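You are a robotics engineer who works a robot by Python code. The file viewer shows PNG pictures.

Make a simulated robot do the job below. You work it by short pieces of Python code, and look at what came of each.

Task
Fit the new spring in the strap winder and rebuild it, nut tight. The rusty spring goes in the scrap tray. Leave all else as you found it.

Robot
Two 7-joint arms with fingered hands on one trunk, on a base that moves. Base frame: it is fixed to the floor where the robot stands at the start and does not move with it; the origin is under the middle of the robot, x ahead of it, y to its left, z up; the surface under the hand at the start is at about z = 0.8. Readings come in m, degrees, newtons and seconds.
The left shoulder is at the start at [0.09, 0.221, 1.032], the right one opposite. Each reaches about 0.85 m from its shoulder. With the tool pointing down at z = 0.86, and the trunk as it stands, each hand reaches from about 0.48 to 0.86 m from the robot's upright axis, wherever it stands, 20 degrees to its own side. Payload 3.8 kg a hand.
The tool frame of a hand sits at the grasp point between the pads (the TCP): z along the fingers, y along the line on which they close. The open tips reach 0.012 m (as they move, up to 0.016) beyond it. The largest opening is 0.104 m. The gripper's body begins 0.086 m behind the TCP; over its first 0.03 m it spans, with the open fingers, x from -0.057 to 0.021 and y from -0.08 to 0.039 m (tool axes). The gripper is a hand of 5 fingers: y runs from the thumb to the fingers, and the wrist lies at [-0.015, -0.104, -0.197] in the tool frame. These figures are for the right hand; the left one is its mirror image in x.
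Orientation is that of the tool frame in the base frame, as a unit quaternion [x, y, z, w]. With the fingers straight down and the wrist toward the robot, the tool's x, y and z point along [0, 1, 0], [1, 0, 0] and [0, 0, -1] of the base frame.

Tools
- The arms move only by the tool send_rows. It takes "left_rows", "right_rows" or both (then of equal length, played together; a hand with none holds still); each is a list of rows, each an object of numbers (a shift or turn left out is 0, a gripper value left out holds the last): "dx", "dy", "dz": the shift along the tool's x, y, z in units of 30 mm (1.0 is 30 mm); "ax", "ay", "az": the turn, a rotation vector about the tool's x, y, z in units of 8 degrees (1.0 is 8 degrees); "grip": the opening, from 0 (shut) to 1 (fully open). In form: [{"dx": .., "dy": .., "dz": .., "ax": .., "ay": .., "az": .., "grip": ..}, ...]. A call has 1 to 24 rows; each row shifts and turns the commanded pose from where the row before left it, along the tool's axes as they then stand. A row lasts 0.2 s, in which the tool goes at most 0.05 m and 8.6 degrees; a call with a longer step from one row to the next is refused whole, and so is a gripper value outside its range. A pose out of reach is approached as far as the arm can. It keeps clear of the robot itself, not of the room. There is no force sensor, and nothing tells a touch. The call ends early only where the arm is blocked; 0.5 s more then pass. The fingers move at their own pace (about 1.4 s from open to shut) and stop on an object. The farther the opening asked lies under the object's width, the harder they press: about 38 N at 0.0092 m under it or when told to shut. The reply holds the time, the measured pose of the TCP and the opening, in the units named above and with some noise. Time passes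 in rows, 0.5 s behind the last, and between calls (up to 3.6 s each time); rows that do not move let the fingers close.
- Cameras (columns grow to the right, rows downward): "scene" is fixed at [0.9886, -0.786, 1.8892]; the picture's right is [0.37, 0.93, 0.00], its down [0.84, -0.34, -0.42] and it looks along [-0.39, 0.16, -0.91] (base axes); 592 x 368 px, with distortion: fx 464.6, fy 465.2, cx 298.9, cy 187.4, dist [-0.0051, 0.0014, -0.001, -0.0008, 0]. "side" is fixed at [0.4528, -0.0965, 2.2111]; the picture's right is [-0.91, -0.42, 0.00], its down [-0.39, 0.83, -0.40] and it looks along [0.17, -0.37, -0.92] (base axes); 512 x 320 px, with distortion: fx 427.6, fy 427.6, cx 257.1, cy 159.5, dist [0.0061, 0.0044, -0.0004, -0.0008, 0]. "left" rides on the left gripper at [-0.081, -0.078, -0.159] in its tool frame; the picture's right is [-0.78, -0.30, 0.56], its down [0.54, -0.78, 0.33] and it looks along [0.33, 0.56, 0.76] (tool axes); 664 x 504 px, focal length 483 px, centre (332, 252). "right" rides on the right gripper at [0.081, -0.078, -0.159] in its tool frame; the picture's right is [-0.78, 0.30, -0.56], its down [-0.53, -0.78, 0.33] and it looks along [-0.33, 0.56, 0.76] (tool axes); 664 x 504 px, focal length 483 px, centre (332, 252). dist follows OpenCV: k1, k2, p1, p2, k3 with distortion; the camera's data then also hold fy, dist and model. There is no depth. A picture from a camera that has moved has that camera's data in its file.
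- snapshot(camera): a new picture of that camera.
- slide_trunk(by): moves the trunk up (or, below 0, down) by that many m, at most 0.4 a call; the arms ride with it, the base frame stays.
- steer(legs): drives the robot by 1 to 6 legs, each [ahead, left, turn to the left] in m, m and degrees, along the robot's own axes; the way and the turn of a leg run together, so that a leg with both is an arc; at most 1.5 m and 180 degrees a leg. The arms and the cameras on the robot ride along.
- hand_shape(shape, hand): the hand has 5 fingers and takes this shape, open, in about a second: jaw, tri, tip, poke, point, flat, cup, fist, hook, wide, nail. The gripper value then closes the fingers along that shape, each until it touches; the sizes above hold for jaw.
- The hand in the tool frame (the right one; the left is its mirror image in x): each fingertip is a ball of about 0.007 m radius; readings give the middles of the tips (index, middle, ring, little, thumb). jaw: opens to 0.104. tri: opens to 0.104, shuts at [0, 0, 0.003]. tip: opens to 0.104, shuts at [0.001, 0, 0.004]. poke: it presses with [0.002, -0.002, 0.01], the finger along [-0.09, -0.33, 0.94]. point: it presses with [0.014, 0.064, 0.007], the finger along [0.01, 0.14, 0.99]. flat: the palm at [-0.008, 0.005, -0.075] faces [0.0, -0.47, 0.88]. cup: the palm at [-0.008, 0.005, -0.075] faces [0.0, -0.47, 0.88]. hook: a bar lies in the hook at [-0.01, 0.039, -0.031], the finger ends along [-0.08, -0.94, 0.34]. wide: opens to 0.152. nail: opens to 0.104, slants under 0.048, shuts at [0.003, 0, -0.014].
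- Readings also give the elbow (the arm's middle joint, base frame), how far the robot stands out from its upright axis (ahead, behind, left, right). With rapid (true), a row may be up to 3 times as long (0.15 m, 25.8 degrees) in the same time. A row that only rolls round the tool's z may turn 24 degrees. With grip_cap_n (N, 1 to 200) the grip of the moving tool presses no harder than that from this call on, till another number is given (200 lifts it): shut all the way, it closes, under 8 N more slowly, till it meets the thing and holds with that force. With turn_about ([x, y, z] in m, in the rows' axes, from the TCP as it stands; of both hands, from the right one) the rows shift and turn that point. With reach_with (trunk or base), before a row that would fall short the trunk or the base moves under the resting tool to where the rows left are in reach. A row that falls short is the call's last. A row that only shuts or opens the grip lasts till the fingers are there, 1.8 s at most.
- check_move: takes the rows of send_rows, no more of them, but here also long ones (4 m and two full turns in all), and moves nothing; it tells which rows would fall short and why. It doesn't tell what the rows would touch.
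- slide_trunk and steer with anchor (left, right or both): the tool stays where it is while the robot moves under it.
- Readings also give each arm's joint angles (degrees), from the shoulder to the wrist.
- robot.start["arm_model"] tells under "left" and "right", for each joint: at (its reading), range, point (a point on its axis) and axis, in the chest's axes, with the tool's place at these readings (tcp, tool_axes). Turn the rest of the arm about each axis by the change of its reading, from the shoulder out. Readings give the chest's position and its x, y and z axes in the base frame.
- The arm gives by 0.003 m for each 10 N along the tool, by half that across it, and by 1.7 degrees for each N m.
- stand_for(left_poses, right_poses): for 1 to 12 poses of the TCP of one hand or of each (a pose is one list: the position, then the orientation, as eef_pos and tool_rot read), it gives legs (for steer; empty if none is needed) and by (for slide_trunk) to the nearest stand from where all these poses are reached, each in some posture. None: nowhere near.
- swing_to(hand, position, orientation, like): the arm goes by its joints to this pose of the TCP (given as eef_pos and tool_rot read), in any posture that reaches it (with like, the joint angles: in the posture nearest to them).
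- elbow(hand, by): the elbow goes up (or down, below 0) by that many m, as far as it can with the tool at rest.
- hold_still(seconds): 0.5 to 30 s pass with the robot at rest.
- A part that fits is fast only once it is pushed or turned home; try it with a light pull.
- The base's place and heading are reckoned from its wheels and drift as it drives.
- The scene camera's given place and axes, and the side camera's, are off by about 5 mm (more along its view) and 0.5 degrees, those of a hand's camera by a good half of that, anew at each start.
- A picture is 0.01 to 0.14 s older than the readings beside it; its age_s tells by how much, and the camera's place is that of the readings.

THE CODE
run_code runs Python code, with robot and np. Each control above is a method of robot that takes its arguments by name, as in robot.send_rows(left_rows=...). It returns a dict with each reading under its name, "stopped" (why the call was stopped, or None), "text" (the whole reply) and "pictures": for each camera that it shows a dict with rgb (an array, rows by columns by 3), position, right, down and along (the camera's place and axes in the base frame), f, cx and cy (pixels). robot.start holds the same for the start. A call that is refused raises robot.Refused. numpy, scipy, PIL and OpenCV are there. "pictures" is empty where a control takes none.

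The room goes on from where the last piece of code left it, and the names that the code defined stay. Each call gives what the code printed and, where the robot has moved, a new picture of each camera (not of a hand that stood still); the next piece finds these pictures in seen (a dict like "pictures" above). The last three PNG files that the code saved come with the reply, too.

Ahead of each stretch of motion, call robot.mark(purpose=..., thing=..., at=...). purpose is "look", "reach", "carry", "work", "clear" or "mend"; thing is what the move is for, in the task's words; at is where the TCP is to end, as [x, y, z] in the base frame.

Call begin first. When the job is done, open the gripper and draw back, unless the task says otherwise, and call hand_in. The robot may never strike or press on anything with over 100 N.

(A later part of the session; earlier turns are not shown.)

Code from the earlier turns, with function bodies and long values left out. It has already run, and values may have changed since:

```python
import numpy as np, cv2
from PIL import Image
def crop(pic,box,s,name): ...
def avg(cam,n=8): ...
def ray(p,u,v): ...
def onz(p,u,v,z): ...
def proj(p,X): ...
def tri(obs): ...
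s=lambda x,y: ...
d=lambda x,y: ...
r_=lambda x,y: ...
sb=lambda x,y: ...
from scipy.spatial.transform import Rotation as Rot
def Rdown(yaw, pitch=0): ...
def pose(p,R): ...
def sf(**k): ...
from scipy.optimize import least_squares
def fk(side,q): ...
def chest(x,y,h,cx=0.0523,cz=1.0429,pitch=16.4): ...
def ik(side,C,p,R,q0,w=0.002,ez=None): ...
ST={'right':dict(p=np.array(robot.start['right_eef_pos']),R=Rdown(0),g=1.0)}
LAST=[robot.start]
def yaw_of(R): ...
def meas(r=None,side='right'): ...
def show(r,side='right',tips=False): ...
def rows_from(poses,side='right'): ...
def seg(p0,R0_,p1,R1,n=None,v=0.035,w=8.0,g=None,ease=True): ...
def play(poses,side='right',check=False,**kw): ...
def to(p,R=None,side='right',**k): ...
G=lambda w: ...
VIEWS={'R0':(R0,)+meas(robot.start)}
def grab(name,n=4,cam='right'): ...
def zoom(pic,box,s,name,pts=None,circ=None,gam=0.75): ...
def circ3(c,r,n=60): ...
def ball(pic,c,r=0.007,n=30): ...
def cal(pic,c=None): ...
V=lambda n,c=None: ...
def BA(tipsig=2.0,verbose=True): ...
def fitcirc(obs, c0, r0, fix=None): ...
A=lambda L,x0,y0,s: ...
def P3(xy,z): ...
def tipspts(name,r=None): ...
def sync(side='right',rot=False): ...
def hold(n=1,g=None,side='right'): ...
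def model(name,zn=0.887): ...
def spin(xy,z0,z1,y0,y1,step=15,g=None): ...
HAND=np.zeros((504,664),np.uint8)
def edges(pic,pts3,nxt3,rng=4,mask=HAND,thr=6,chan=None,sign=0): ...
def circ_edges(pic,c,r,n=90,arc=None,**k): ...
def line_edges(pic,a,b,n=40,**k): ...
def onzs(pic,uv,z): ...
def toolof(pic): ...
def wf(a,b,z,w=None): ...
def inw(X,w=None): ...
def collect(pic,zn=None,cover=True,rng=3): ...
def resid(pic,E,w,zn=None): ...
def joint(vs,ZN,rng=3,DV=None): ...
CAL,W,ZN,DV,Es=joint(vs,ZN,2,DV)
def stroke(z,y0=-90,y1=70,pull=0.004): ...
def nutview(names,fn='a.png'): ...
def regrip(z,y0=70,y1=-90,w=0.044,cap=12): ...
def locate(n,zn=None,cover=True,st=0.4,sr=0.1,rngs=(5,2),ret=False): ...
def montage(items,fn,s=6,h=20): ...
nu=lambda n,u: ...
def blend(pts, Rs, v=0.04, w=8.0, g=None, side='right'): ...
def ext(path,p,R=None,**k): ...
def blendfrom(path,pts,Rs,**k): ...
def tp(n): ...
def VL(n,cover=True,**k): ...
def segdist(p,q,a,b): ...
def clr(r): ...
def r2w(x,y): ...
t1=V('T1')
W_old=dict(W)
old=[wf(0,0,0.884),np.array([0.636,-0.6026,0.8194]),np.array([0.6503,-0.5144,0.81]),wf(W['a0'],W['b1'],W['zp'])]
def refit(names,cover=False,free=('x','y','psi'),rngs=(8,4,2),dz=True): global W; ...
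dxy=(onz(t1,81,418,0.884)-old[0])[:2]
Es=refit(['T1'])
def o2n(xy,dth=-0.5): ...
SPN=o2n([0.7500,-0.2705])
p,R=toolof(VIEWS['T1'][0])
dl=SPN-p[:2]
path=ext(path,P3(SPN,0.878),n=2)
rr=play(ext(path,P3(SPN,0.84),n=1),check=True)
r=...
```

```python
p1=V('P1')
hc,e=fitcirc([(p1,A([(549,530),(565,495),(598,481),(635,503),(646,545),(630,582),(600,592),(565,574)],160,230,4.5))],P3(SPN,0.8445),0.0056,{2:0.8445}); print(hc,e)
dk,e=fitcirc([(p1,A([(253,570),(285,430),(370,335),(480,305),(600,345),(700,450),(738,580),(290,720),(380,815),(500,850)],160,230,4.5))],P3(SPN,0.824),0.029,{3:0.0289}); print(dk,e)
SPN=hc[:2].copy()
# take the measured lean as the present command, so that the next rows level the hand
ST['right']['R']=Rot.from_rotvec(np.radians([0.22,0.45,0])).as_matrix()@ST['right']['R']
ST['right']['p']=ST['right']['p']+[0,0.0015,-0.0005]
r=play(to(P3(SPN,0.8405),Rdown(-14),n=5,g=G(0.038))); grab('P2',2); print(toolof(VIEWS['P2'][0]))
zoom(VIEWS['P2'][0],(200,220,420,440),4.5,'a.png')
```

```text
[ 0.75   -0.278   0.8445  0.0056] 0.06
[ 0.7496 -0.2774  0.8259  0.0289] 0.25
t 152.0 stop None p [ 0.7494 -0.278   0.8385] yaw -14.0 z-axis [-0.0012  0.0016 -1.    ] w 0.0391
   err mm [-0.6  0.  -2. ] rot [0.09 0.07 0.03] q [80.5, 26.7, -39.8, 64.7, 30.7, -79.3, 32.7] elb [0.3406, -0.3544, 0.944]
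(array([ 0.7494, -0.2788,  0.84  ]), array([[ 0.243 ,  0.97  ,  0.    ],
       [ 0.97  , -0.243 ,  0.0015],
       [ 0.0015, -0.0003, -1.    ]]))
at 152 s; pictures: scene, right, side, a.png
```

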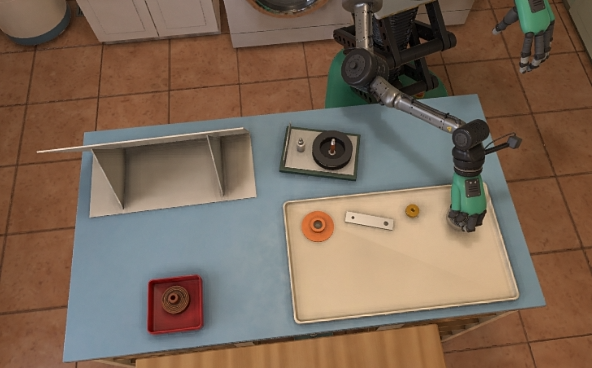

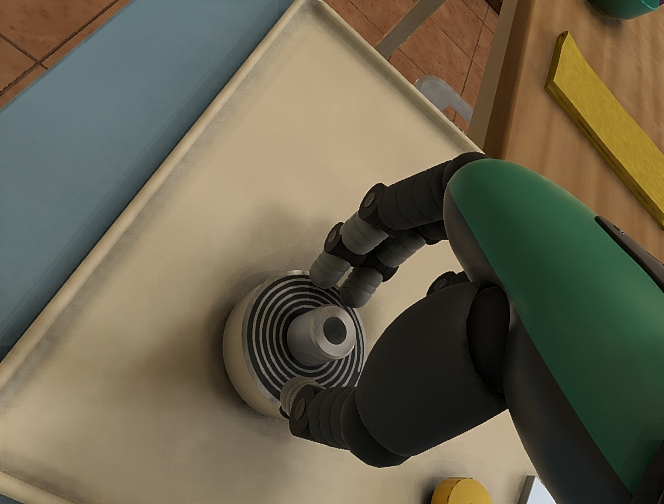

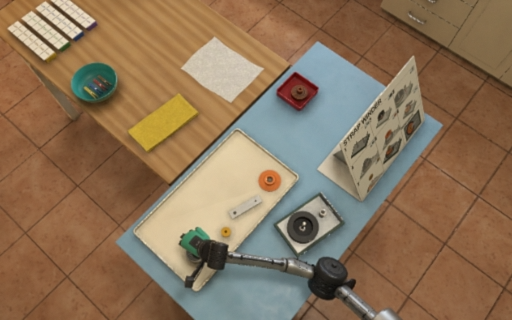

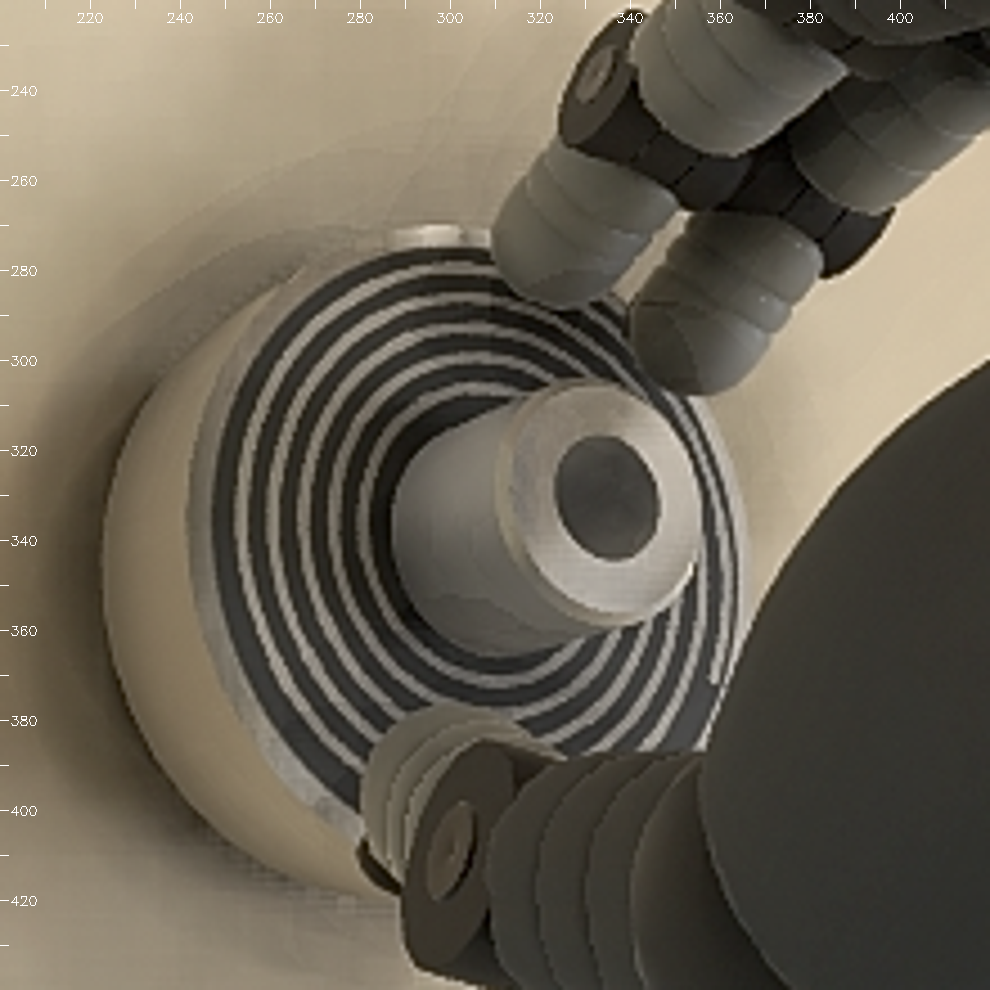

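```python
T=P3(SPN+[0.0016,0.0],0.8408)
r=play(to(T,n=1,g=G(0.03))+[(T,Rdown(-14),0.0)],grip_cap_n=10); print(r['right_fingertips']); grab('P3',2); print(tp('P3'))
AX=np.array([W['x'],W['y']])
robot.mark(purpose='carry',thing='new spring',at=[float(AX[0]),float(AX[1]),0.858])
tg=AX+0.0013*np.array([0.866,-0.5]); dl=tg-T[:2]
path=seg(T,Rdown(-14),T+[0,0,0.03],Rdown(-14),n=3)
path=blendfrom(path,[P3(T[:2]+dl*0.12,0.91),P3(T[:2]+dl*0.5,0.945),P3(T[:2]+dl*0.9,0.95),P3(tg,0.945)],[Rdown(-16),Rdown(-22),Rdown(-29),Rdown(-30)],v=0.035)
path=ext(path,P3(tg,0.93),n=3)
r=play(path); print(r['right_fingertips']); grab('P4',3); print(toolof(VIEWS['P4'][0]))
Image.fromarray(np.hstack([zoom(VIEWS[n][0],(200,250,390,440),4,None) for n in('P3','P4')])).save('a.png')
```

```text
t 153.7 stop None p [ 0.7505 -0.2787  0.8397] yaw -14.0 z-axis [-0.0012  0.0016 -1.    ] w 0.0166
   err mm [-1.1 -0.7 -1.1] rot [0.09 0.07 0.03] q [80.8, 26.5, -39.8, 64.1, 30.6, -79.2, 32.5] elb [0.3441, -0.3558, 0.9399]
[[0.0086, 0.0123, 0.0033], [-0.008, 0.0135, 0.0038], [-0.0254, -0.0074, -0.0569], [-0.0356, -0.008, -0.0639], [0.001, -0.0164, 0.003]]
[ 0.7494 -0.2787  0.8399]
t 157.8 stop None p [ 0.4657 -0.4959  0.9315] yaw -29.8 z-axis [ 0.0017  0.001  -1.    ] w 0.0147
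   err mm [-0.8  0.6  1.5] rot [ 0.06 -0.1   0.16] q [17.7, 62.8, 31.8, 120.1, 51.3, -102.7, 35.4] elb [0.1187, -0.508, 0.9194]
[[0.0099, 0.0108, 0.0043], [-0.0094, 0.0133, 0.0031], [-0.0247, -0.0051, -0.0665], [-0.0364, -0.0053, -0.0716], [0.001, -0.0164, 0.003]]
(array([ 0.4658, -0.4958,  0.9295]), array([[ 0.496 ,  0.8683,  0.0015],
       [ 0.8683, -0.496 , -0.0003],
       [ 0.0005,  0.0015, -1.    ]]))
at 158 s; pictures: scene, right, side, a.png
```

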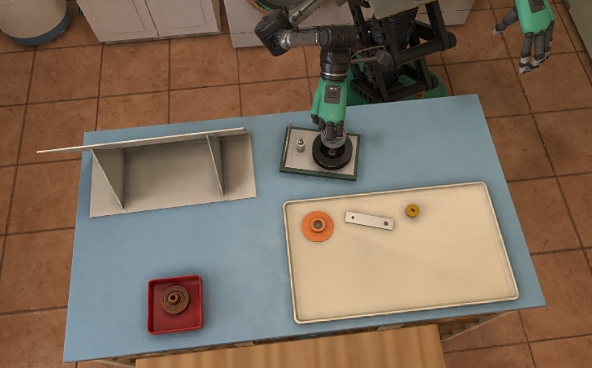

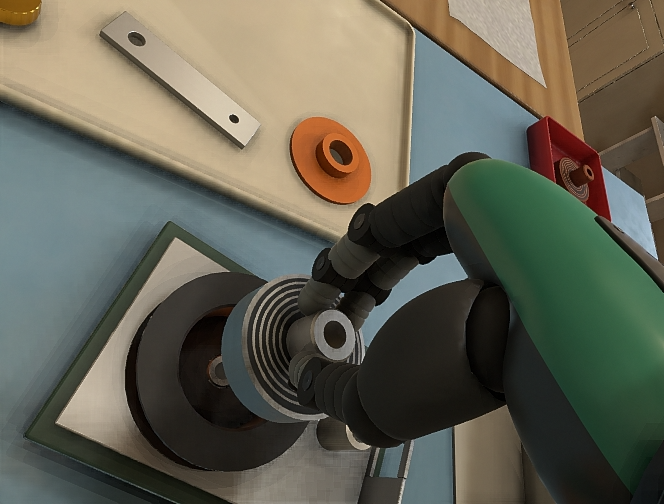

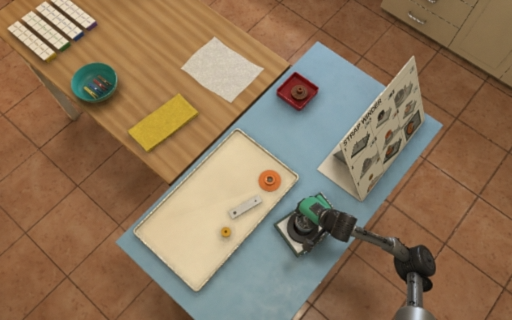

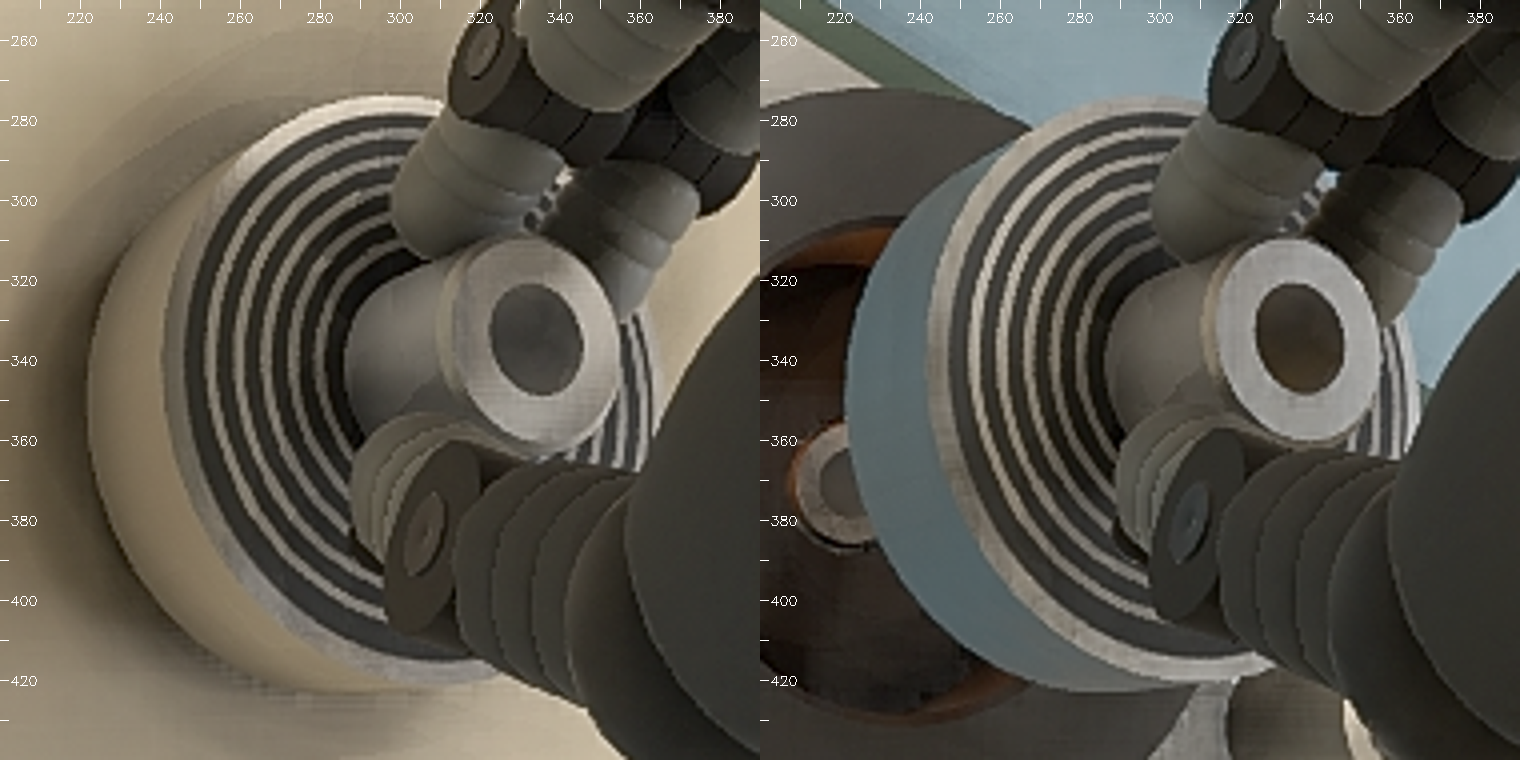

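```python
Wsave=dict(W); Es=refit(['P4'],rngs=(4,2))
p4=V('P4')
def autocirc(pic,c,r,arc=None,n=60,rngs=(4,2),mask=None,fixr=True,**k):
    c=np.array(c,float)
    for rng in rngs:
        uv=circ_edges(pic,c,r,n=n,arc=arc,rng=rng,mask=mask,**k); X=onzs(pic,uv,c[2])[:,:2]
        f=lambda x:(np.linalg.norm(X-x[:2],axis=1)-(r if fixr else x[2]))*1000
        q=least_squares(f,list(c[:2])+([] if fixr else [r]),x_scale=0.001,loss='soft_l1',f_scale=0.2); c[:2]=q.x[:2]
        if not fixr: r=q.x[2]
    return c,r,round(float(np.median(np.abs(q.fun))),2),uv
zt=tp('P4')[2]+0.0046
c0=onz(p4,334.8,334.3,zt)
h=autocirc(p4,c0,0.0056,fixr=False,rngs=(2,2)); print('hub',inw(h[0]),h[1:3])
ft=autocirc(p4,c0-[0,0,0.039],0.031,arc=(-65,65),rngs=(4,2)); print('foot',inw(ft[0]),ft[1:3])
# the same on the rusty spring while it sat on the post
s4=VL('S4',cover=False) if False else None
Wn=dict(W); W=dict(W_old); s4=VL('S4',cover=False); z4=tp('S4')[2]+0.8615-0.8586
c4=onz(s4,333.5,335.5,z4); h4=autocirc(s4,c4,0.0056,fixr=False,rngs=(2,2)); print('rusty hub',inw(h4[0]),h4[1:3])
f4=autocirc(s4,c4-[0,0,0.039],0.031,arc=(-65,65),rngs=(4,2)); print('rusty foot',inw(f4[0]),f4[1:3])
W=Wn
p3=V('P3'); print('on tray: hub',autocirc(p3,onz(p3,334.3,334.7,0.8445),0.0056,rngs=(2,2))[0],'foot',autocirc(p3,onz(p3,334.3,334.7,0.8445)-[0,0,0.039],0.031,arc=(-65,65))[0])
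zoom(VIEWS['P4'][0],(40,210,400,504),3.4,'a.png',np.vstack(list(Es['P4'].values())+[h[3],ft[3]]))
```

```text
{'x': 0.4659, 'y': -0.4951, 'psi': -120.6005, 'zp': 0.8188} rms 0.49948018763747615
hub [[ 0.0016 -0.0007  0.9341]] (np.float64(0.005440873712747986), 0.05)
foot [[ 0.001  -0.0007  0.8951]] (0.031, 0.07)
rusty hub [[0.001  0.0002 0.8957]] (np.float64(0.005484398152159365), 0.03)
rusty foot [[-0.0001  0.0001  0.8567]] (0.031, 0.09)
on tray: hub [ 0.748  -0.279   0.8445] foot [ 0.7479 -0.2792  0.8055]
at 158 s; pictures: a.png
```

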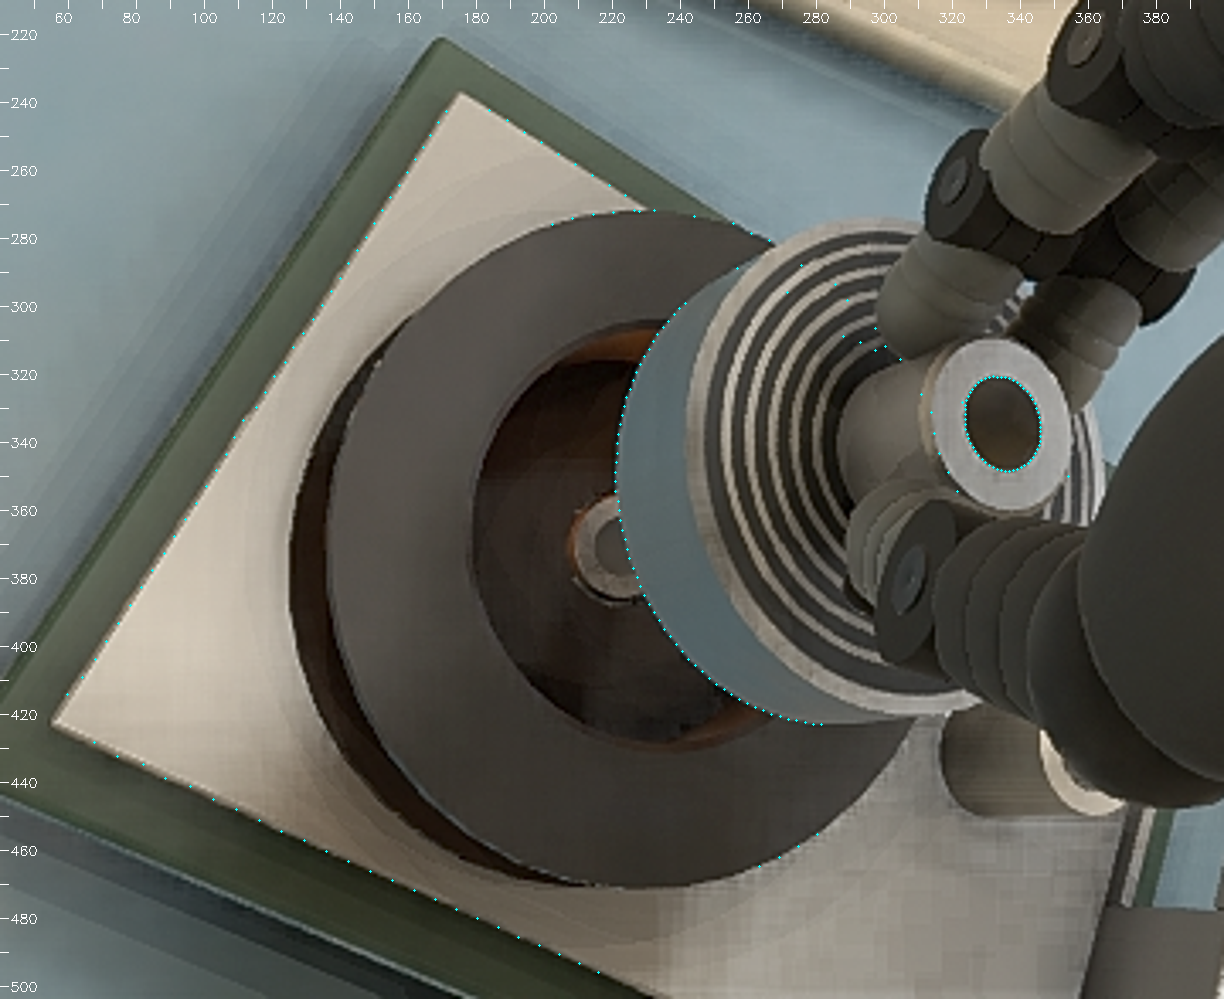

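```python
def wvec(a,b): return (wf(a,b,0)-wf(0,0,0))
def heldspring(n):
    dv,_=locate(n,cover=False,st=0.6); pc=cal(V(n),dv)
    # height of the hub follows from the tool, as in the grip
    zt=tp(n)[2]+(pc['position']-V(n)['position'])[2]+0.0046
    h=autocirc(pc,onz(pc,334.8,334.3,zt),0.0055,rngs=(4,2)); ft=autocirc(pc,h[0]-[0,0,0.039],0.031,arc=(-65,65))
    print(n,'tool',inw(tp(n)),'hub',inw(h[0]),h[2],'foot',inw(ft[0]),ft[2],'hub px',proj(pc,h[0])); return inw(h[0])[0],inw(ft[0])[0]
T=ST['right']['p']+wvec(-0.001,0.0007)
path=to(P3(T,0.924),n=2); path=ext(path,P3(T,0.905),n=4)
r=play(path); print(r['right_fingertips']); grab('P5',2); heldspring('P5')
zoom(VIEWS['P5'][0],(120,220,400,490),4,'a.png')
```

```text
t 159.5 stop None p [ 0.4684 -0.4959  0.9037] yaw -29.8 z-axis [ 0.0017  0.001  -1.    ] w 0.0147
   err mm [ 0.8  0.1 -1.3] rot [ 0.06 -0.1   0.16] q [14.4, 59.4, 31.9, 120.9, 47.9, -100.2, 34.5] elb [0.1128, -0.4997, 0.8993]
[[0.0099, 0.0108, 0.0043], [-0.0094, 0.0133, 0.0031], [-0.0247, -0.0051, -0.0665], [-0.0364, -0.0053, -0.0716], [0.0008, -0.0161, 0.0033]]
P5 tool [[0.0002 0.0019 0.903 ]] hub [[0.0006 0.0017 0.9073]] 0.06 foot [[-0.0001  0.0016  0.8683]] 0.07 hub px [[335.1013 334.5025]]
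at 159 s; pictures: scene, right, side, a.png
```

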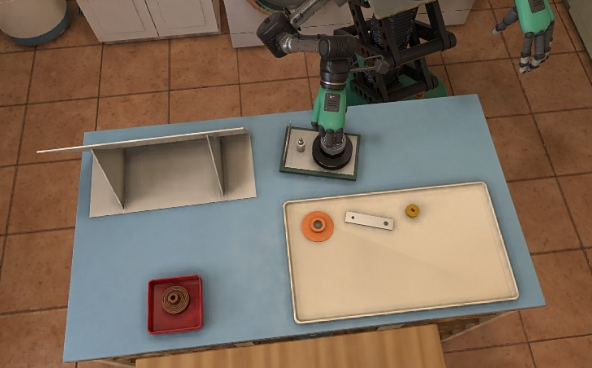

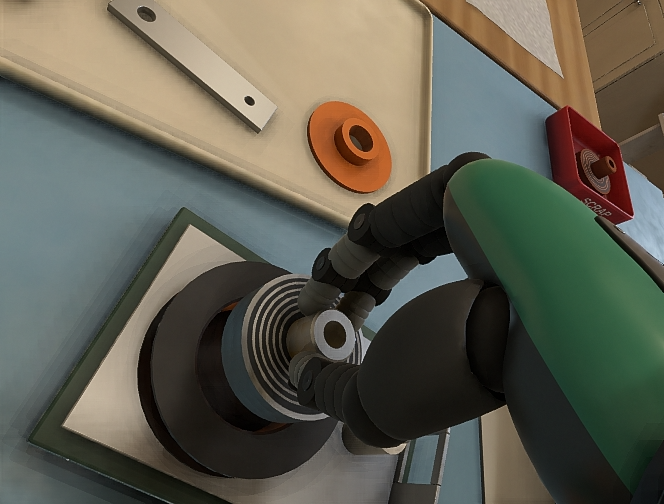

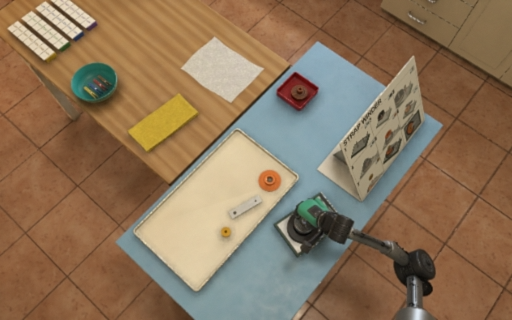

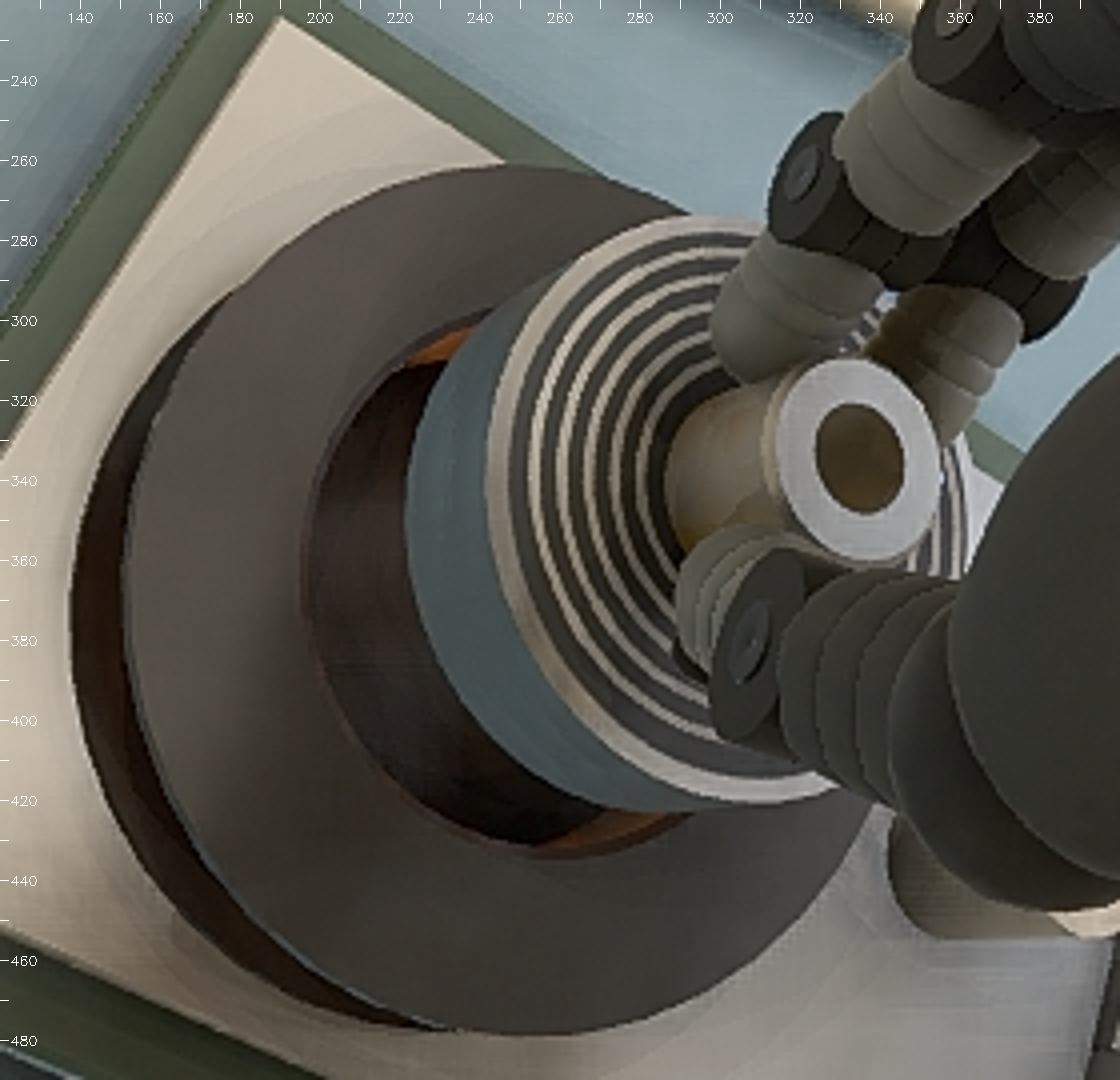

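```python
T=ST['right']['p']+wvec(0,-0.0014)
path=to(P3(T,0.904),n=1); path=ext(path,P3(T,0.884),n=5)
r=play(path); print(r['right_fingertips']); grab('P6',2); heldspring('P6')
zoom(VIEWS['P6'][0],(120,220,400,490),4,'a.png')
```

```text
t 161.0 stop None p [ 0.4673 -0.4944  0.884 ] yaw -29.8 z-axis [ 0.0027 -0.0007 -1.    ] w 0.0147
   err mm [0.9 0.9 0. ] rot [-0.04 -0.16  0.16] q [11.7, 56.8, 32.1, 122.0, 45.5, -98.4, 34.1] elb [0.1037, -0.4943, 0.8873]
[[0.0099, 0.0108, 0.0043], [-0.0094, 0.0133, 0.0031], [-0.0247, -0.0051, -0.0665], [-0.0364, -0.0053, -0.0716], [0.0008, -0.0161, 0.0033]]
P6 tool [[-0.001   0.0006  0.8831]] hub [[-0.0007  0.0001  0.8868]] 0.04 foot [[-0.0008 -0.0001  0.8478]] 0.05 hub px [[334.9504 334.3753]]
at 161 s; pictures: scene, right, side, a.png
```

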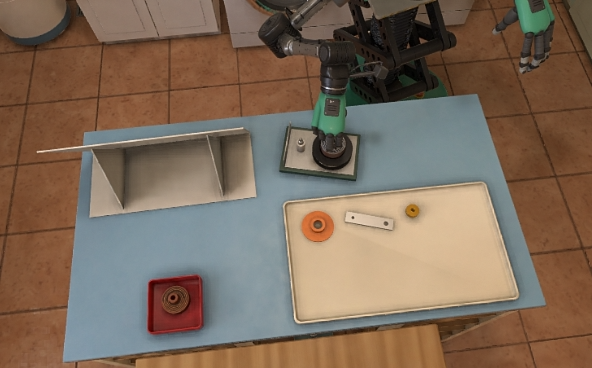

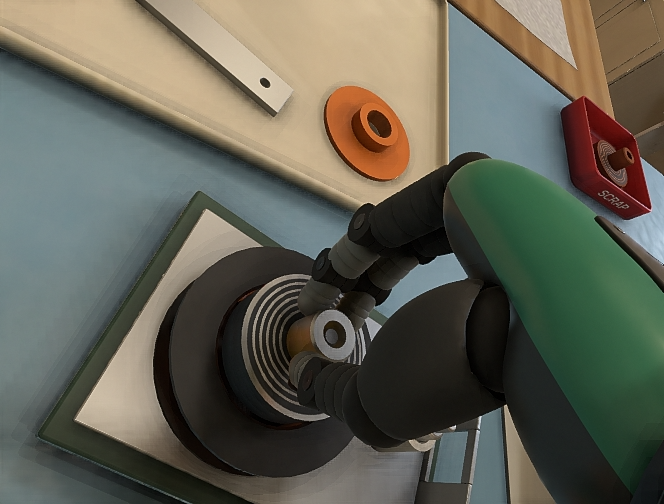

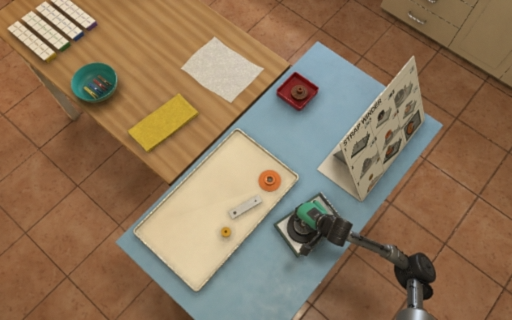

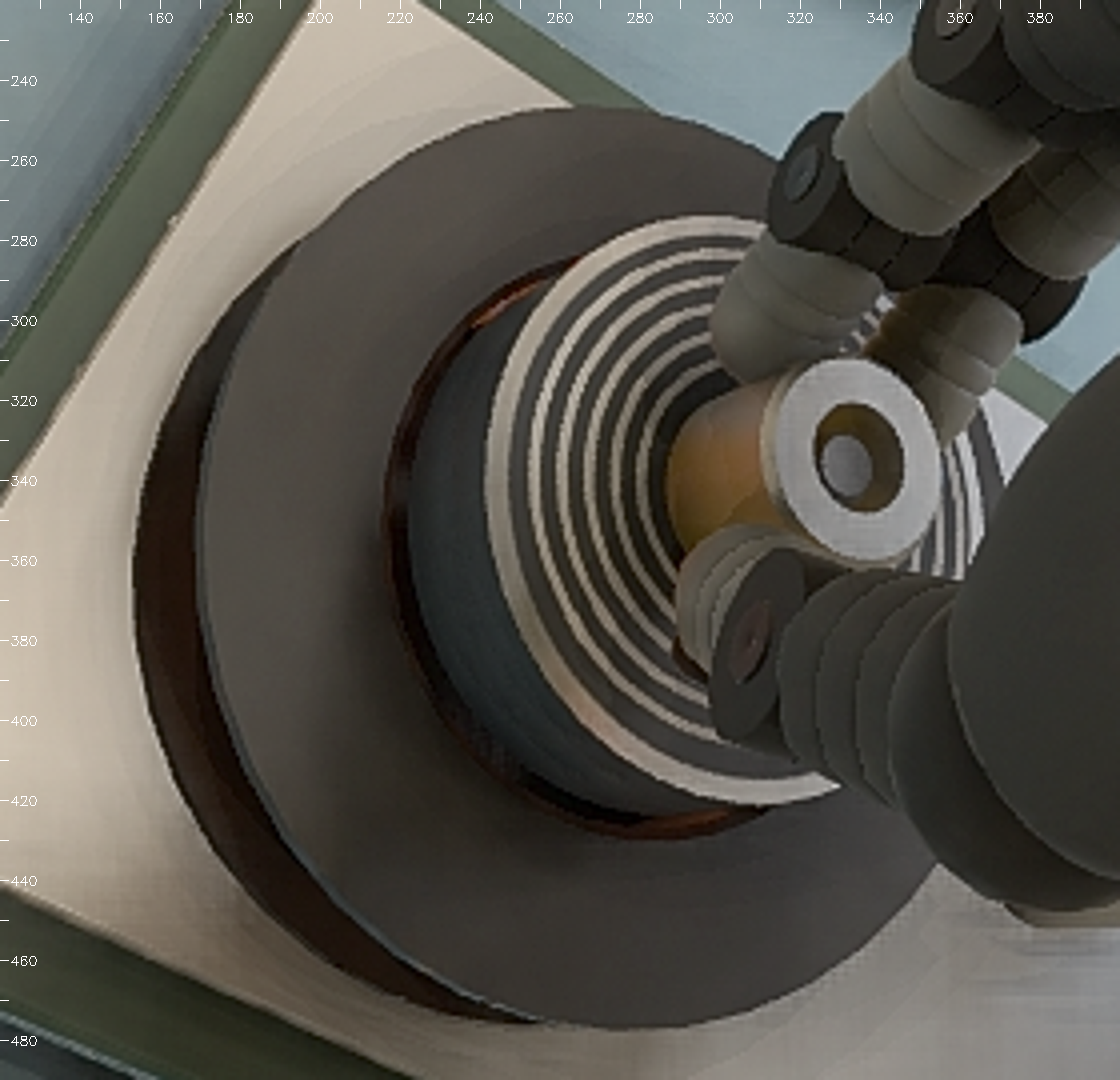

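```python
T=ST['right']['p']+wvec(0.0004,0)
robot.mark(purpose='work',thing='new spring',at=[float(T[0]),float(T[1]),0.857])
r=play(to(P3(T,0.855),n=6)); print(r['right_fingertips']); grab('P7',2); print(inw(tp('P7')))
Image.fromarray(np.hstack([zoom(VIEWS[n][0],(200,240,390,440),4,None) for n in('S3','P7')])).save('a.png')
```

```text
t 162.4 stop None p [ 0.467  -0.4943  0.8578] yaw -29.8 z-axis [ 0.0072 -0.0005 -1.    ] w 0.0153
   err mm [0.8 1.4 2.8] rot [-0.03 -0.41  0.16] q [7.7, 54.5, 32.5, 122.7, 43.2, -94.9, 33.9] elb [0.0934, -0.4919, 0.8775]
[[0.0091, 0.0119, 0.004], [-0.0087, 0.0125, 0.0024], [-0.0248, -0.0038, -0.0655], [-0.0364, -0.0053, -0.0716], [0.0008, -0.0161, 0.0033]]
[[0.0003 0.0003 0.8579]]
at 162 s; pictures: scene, right, side, a.png
```

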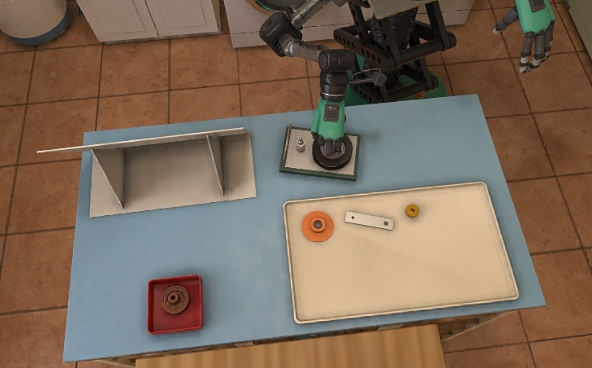

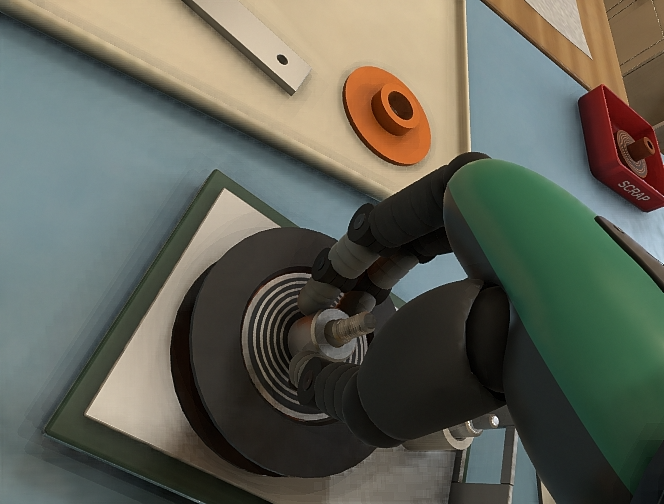

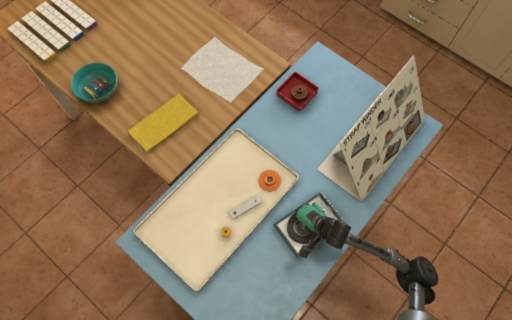

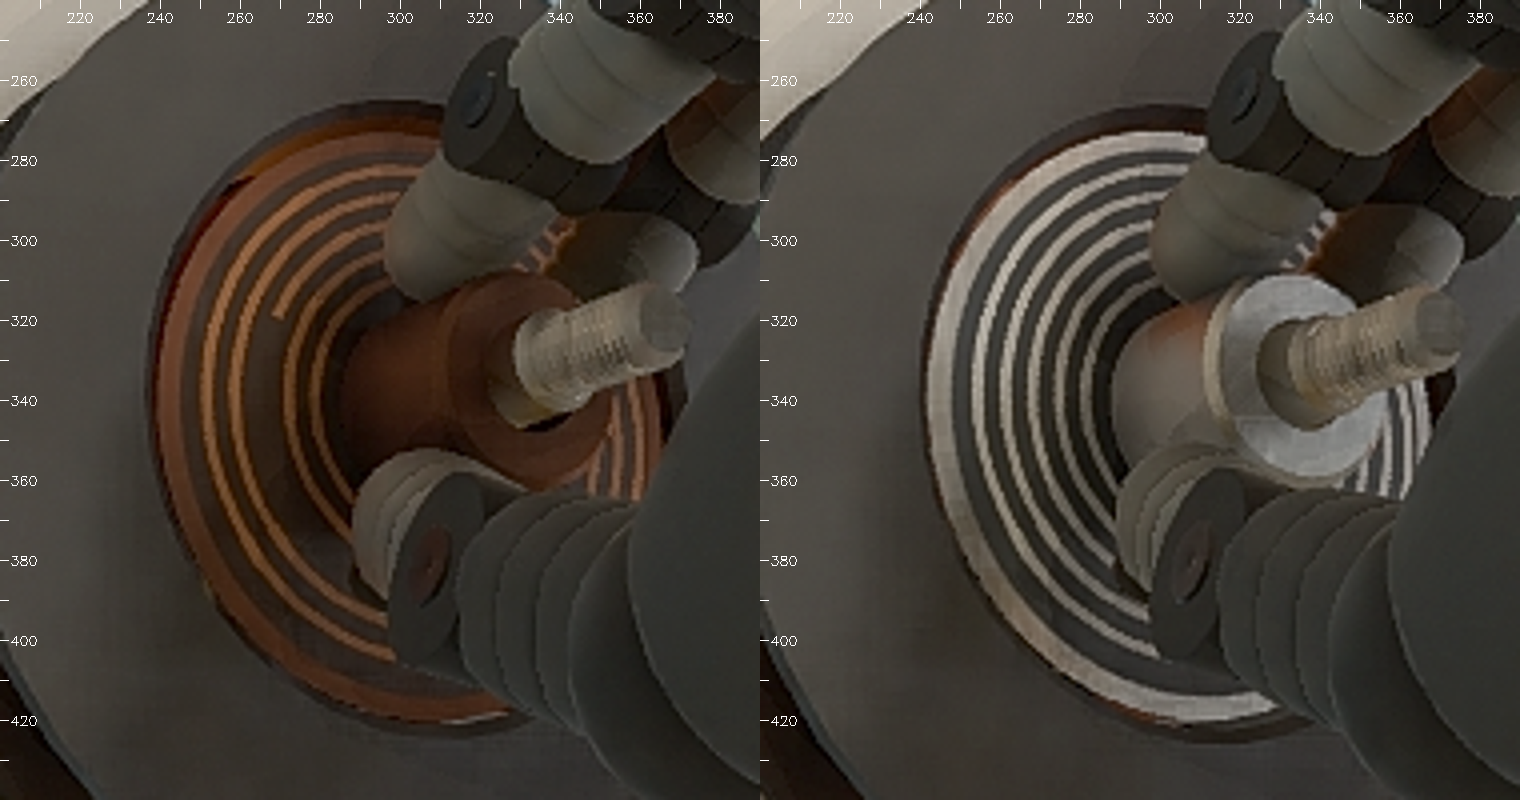

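```python
robot.mark(purpose='clear',thing='new spring',at=[float(T[0]),float(T[1]),0.91])
r=play(hold(1,G(0.04))+seg(ST['right']['p'],Rdown(-30),P3(T,0.91),Rdown(-30),n=3)); grab('P8',2)
CVN=o2n([0.6365,-0.6022]); print(CVN)
robot.mark(purpose='reach',thing='cover',at=[float(CVN[0]),float(CVN[1]),0.822])
r=robot.elbow(hand='right',by=0.2); show(r)
p0=ST['right']['p'][:2]; dl=CVN-p0
path=blend([P3(p0+dl*0.5,0.905),P3(p0+dl*0.9,0.88),P3(CVN,0.865)],[Rdown(-30)]*3,v=0.035,g=G(0.054))
path=ext(path,P3(CVN,0.85),n=2)
r=play(path); grab('D1',2); print(toolof(VIEWS['D1'][0]))
zoom(VIEWS['P8'][0],(130,230,380,480),4,'a.png'); zoom(VIEWS['D1'][0],(170,230,400,470),4,'b.png')
```

```text
t 164.7 stop None p [ 0.4671 -0.4944  0.9111] yaw -29.8 z-axis [-0.0017 -0.001  -1.    ] w 0.0388
   err mm [0.9 1.3 1.1] rot [-0.06  0.1   0.16] q [14.8, 60.8, 32.2, 120.9, 49.2, -100.7, 35.2] elb [0.111, -0.5045, 0.9058]
[ 0.6348 -0.6081]
t 167.2 stop None p [ 0.4679 -0.4953  0.9106] yaw -29.8 z-axis [ 0.0017  0.001  -1.    ] w 0.0398
   err mm [1.7 0.4 0.6] rot [ 0.06 -0.1   0.16] q [-67.2, 77.6, 97.0, 120.9, 68.0, -77.5, 49.2] elb [0.0578, -0.5346, 1.0363]
t 169.5 stop None p [ 0.6338 -0.6073  0.8491] yaw -29.8 z-axis [ 0.  0. -1.] w 0.0521
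   err mm [-1.   0.8 -0.9] rot [0.   0.   0.16] q [-49.5, 110.6, 57.3, 66.3, 83.4, -51.3, 31.2] elb [0.2136, -0.5076, 1.0736]
(array([ 0.6323, -0.6078,  0.8487]), array([[ 0.4963,  0.8681,  0.0007],
       [ 0.8681, -0.4963,  0.0019],
       [ 0.002 , -0.0003, -1.    ]]))
at 170 s; pictures: scene, right, side, a.png, b.png
```

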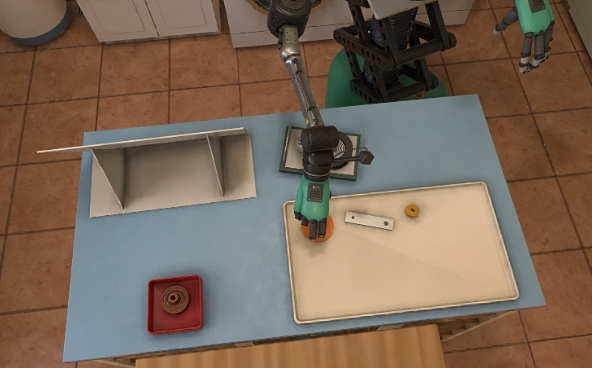

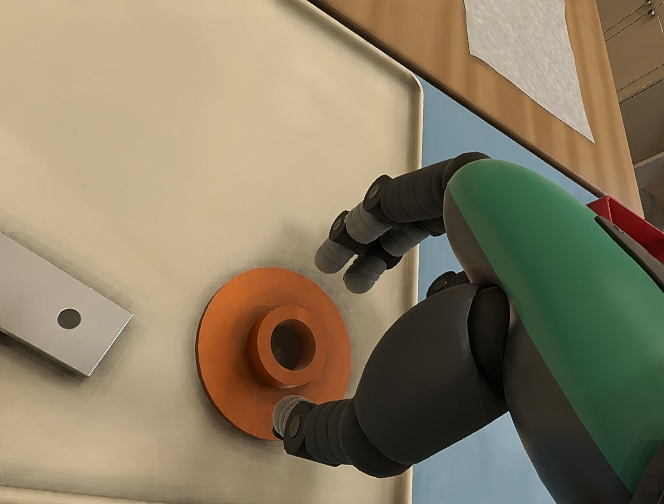

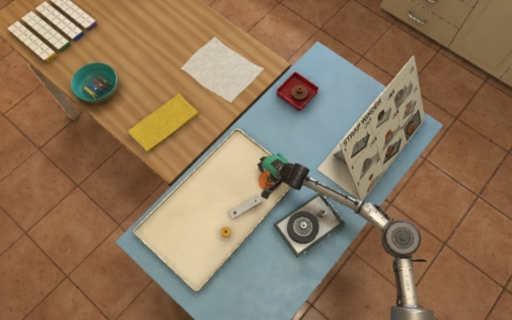

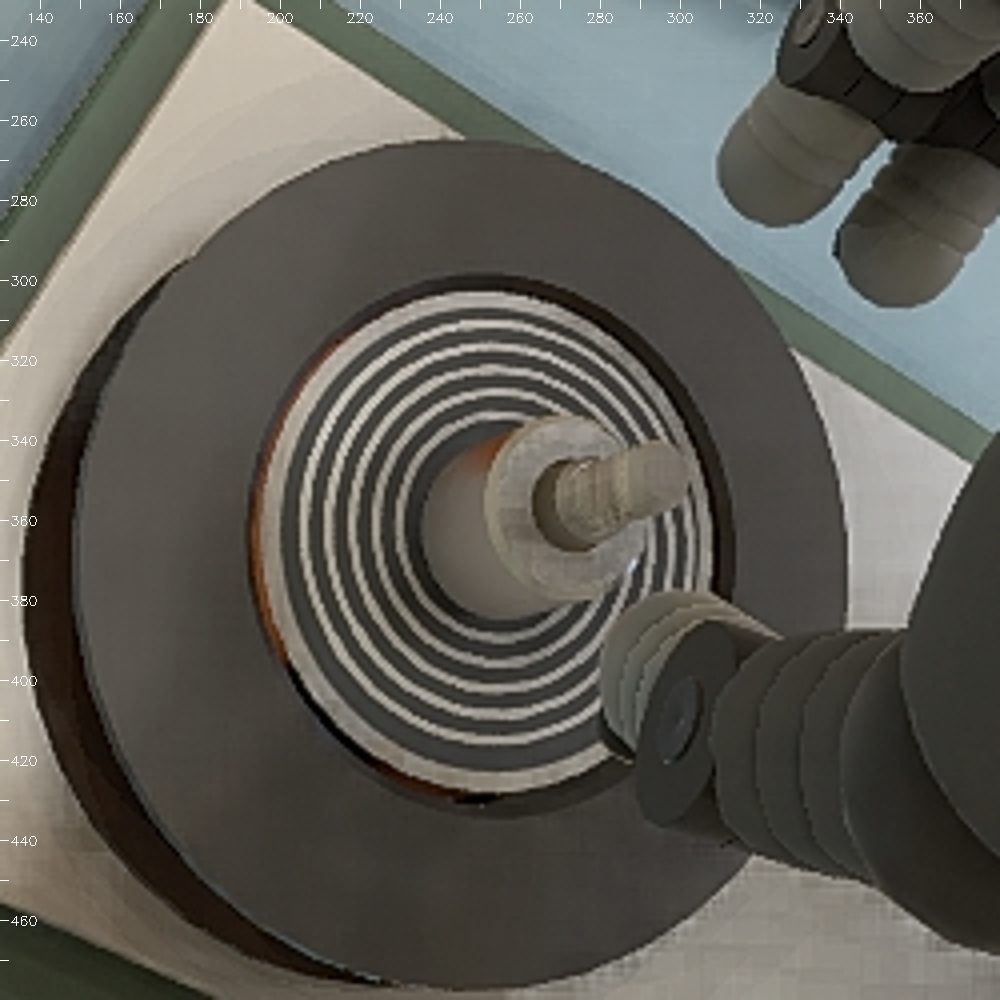

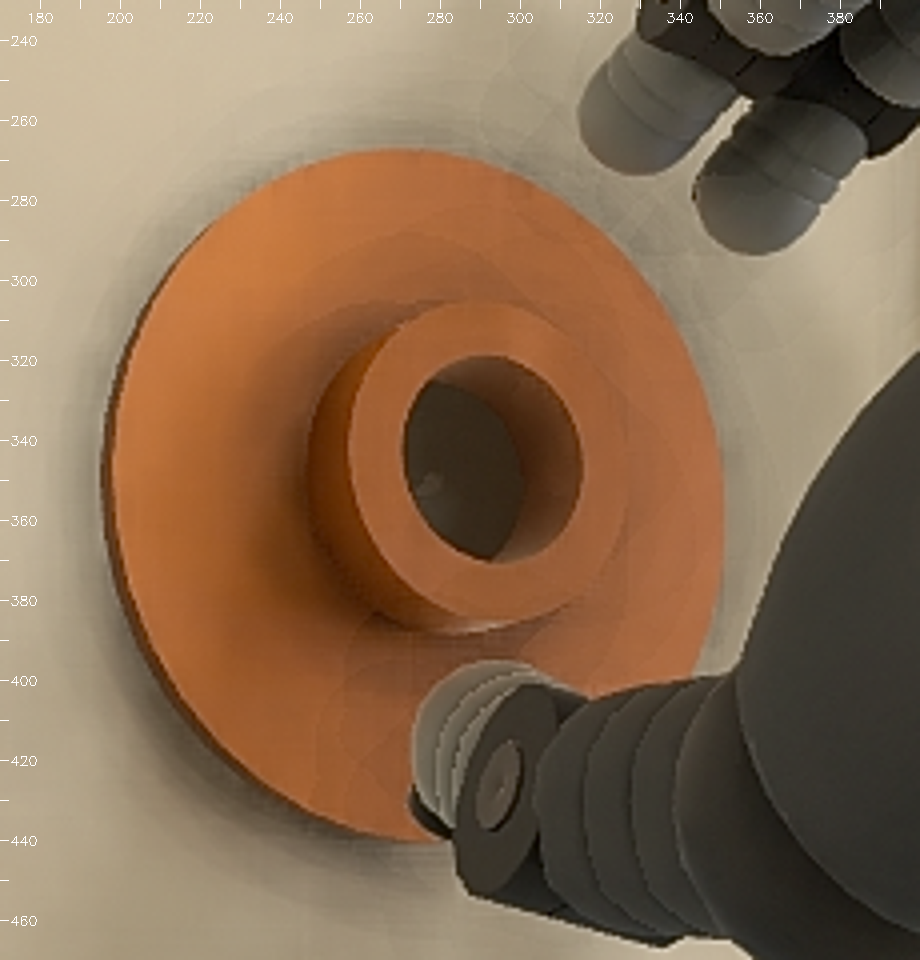

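```python
p8=VL('P8',cover=False,st=0.6); fx={0:W['x'],1:W['y']}
print('new rim',fitcirc([(p8,A([(260,530),(290,410),(380,318),(480,290),(580,315),(670,400),(712,560),(310,690),(400,770),(490,792)],130,230,4))],P3(AX,0.843),0.031,fx))
print('new hub',fitcirc([(p8,A([(484,505),(505,445),(565,415),(615,432),(510,570),(570,600),(630,572),(647,520)],130,230,4))],P3(AX,0.862),0.011,fx))
d1=V('D1'); b=autocirc(d1,onz(d1,293.3,344.7,0.8200),0.0117,fixr=False,rngs=(3,2)); print(b[:3])
o=autocirc(d1,b[0]-[0,0,0.0114],0.0402,arc=(80,280),rngs=(4,2),mask=HAND); print(o[:3])
CVN=b[0][:2].copy()
T=P3(CVN+[0.0015,-0.0005],0.8218)
r=play(to(T,n=4)); grab('D2',2); print(tp('D2'))
d2=V('D2'); b2=autocirc(d2,b[0],0.0117,fixr=False,rngs=(5,2)); print(b2[:3], proj(d2,b2[0]))
Image.fromarray(np.hstack([zoom(VIEWS[n][0],(200,230,400,450),3.6,None) for n in('C2','D2')])).save('a.png')
```

```text
new rim (array([ 0.4659, -0.4951,  0.8435,  0.0313]), 0.32)
new hub (array([ 0.4659, -0.4951,  0.8618,  0.011 ]), 0.43)
(array([ 0.6332, -0.6086,  0.82  ]), np.float64(0.011586116531520363), 0.02)
(array([ 0.633 , -0.6085,  0.8086]), 0.0402, 0.07)
t 170.8 stop None p [ 0.6347 -0.6092  0.8225] yaw -29.8 z-axis [ 0.0017  0.001  -1.    ] w 0.0521
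   err mm [-0.  -0.1  0.7] rot [ 0.06 -0.1   0.16] q [-52.1, 112.0, 53.8, 65.0, 85.1, -46.3, 32.3] elb [0.22, -0.507, 1.072]
[ 0.6346 -0.6095  0.8212]
(array([ 0.6342, -0.6095,  0.82  ]), np.float64(0.0116370687026379), 0.03) [[326.2481 334.9734]]
at 171 s; pictures: scene, right, side, a.png
```

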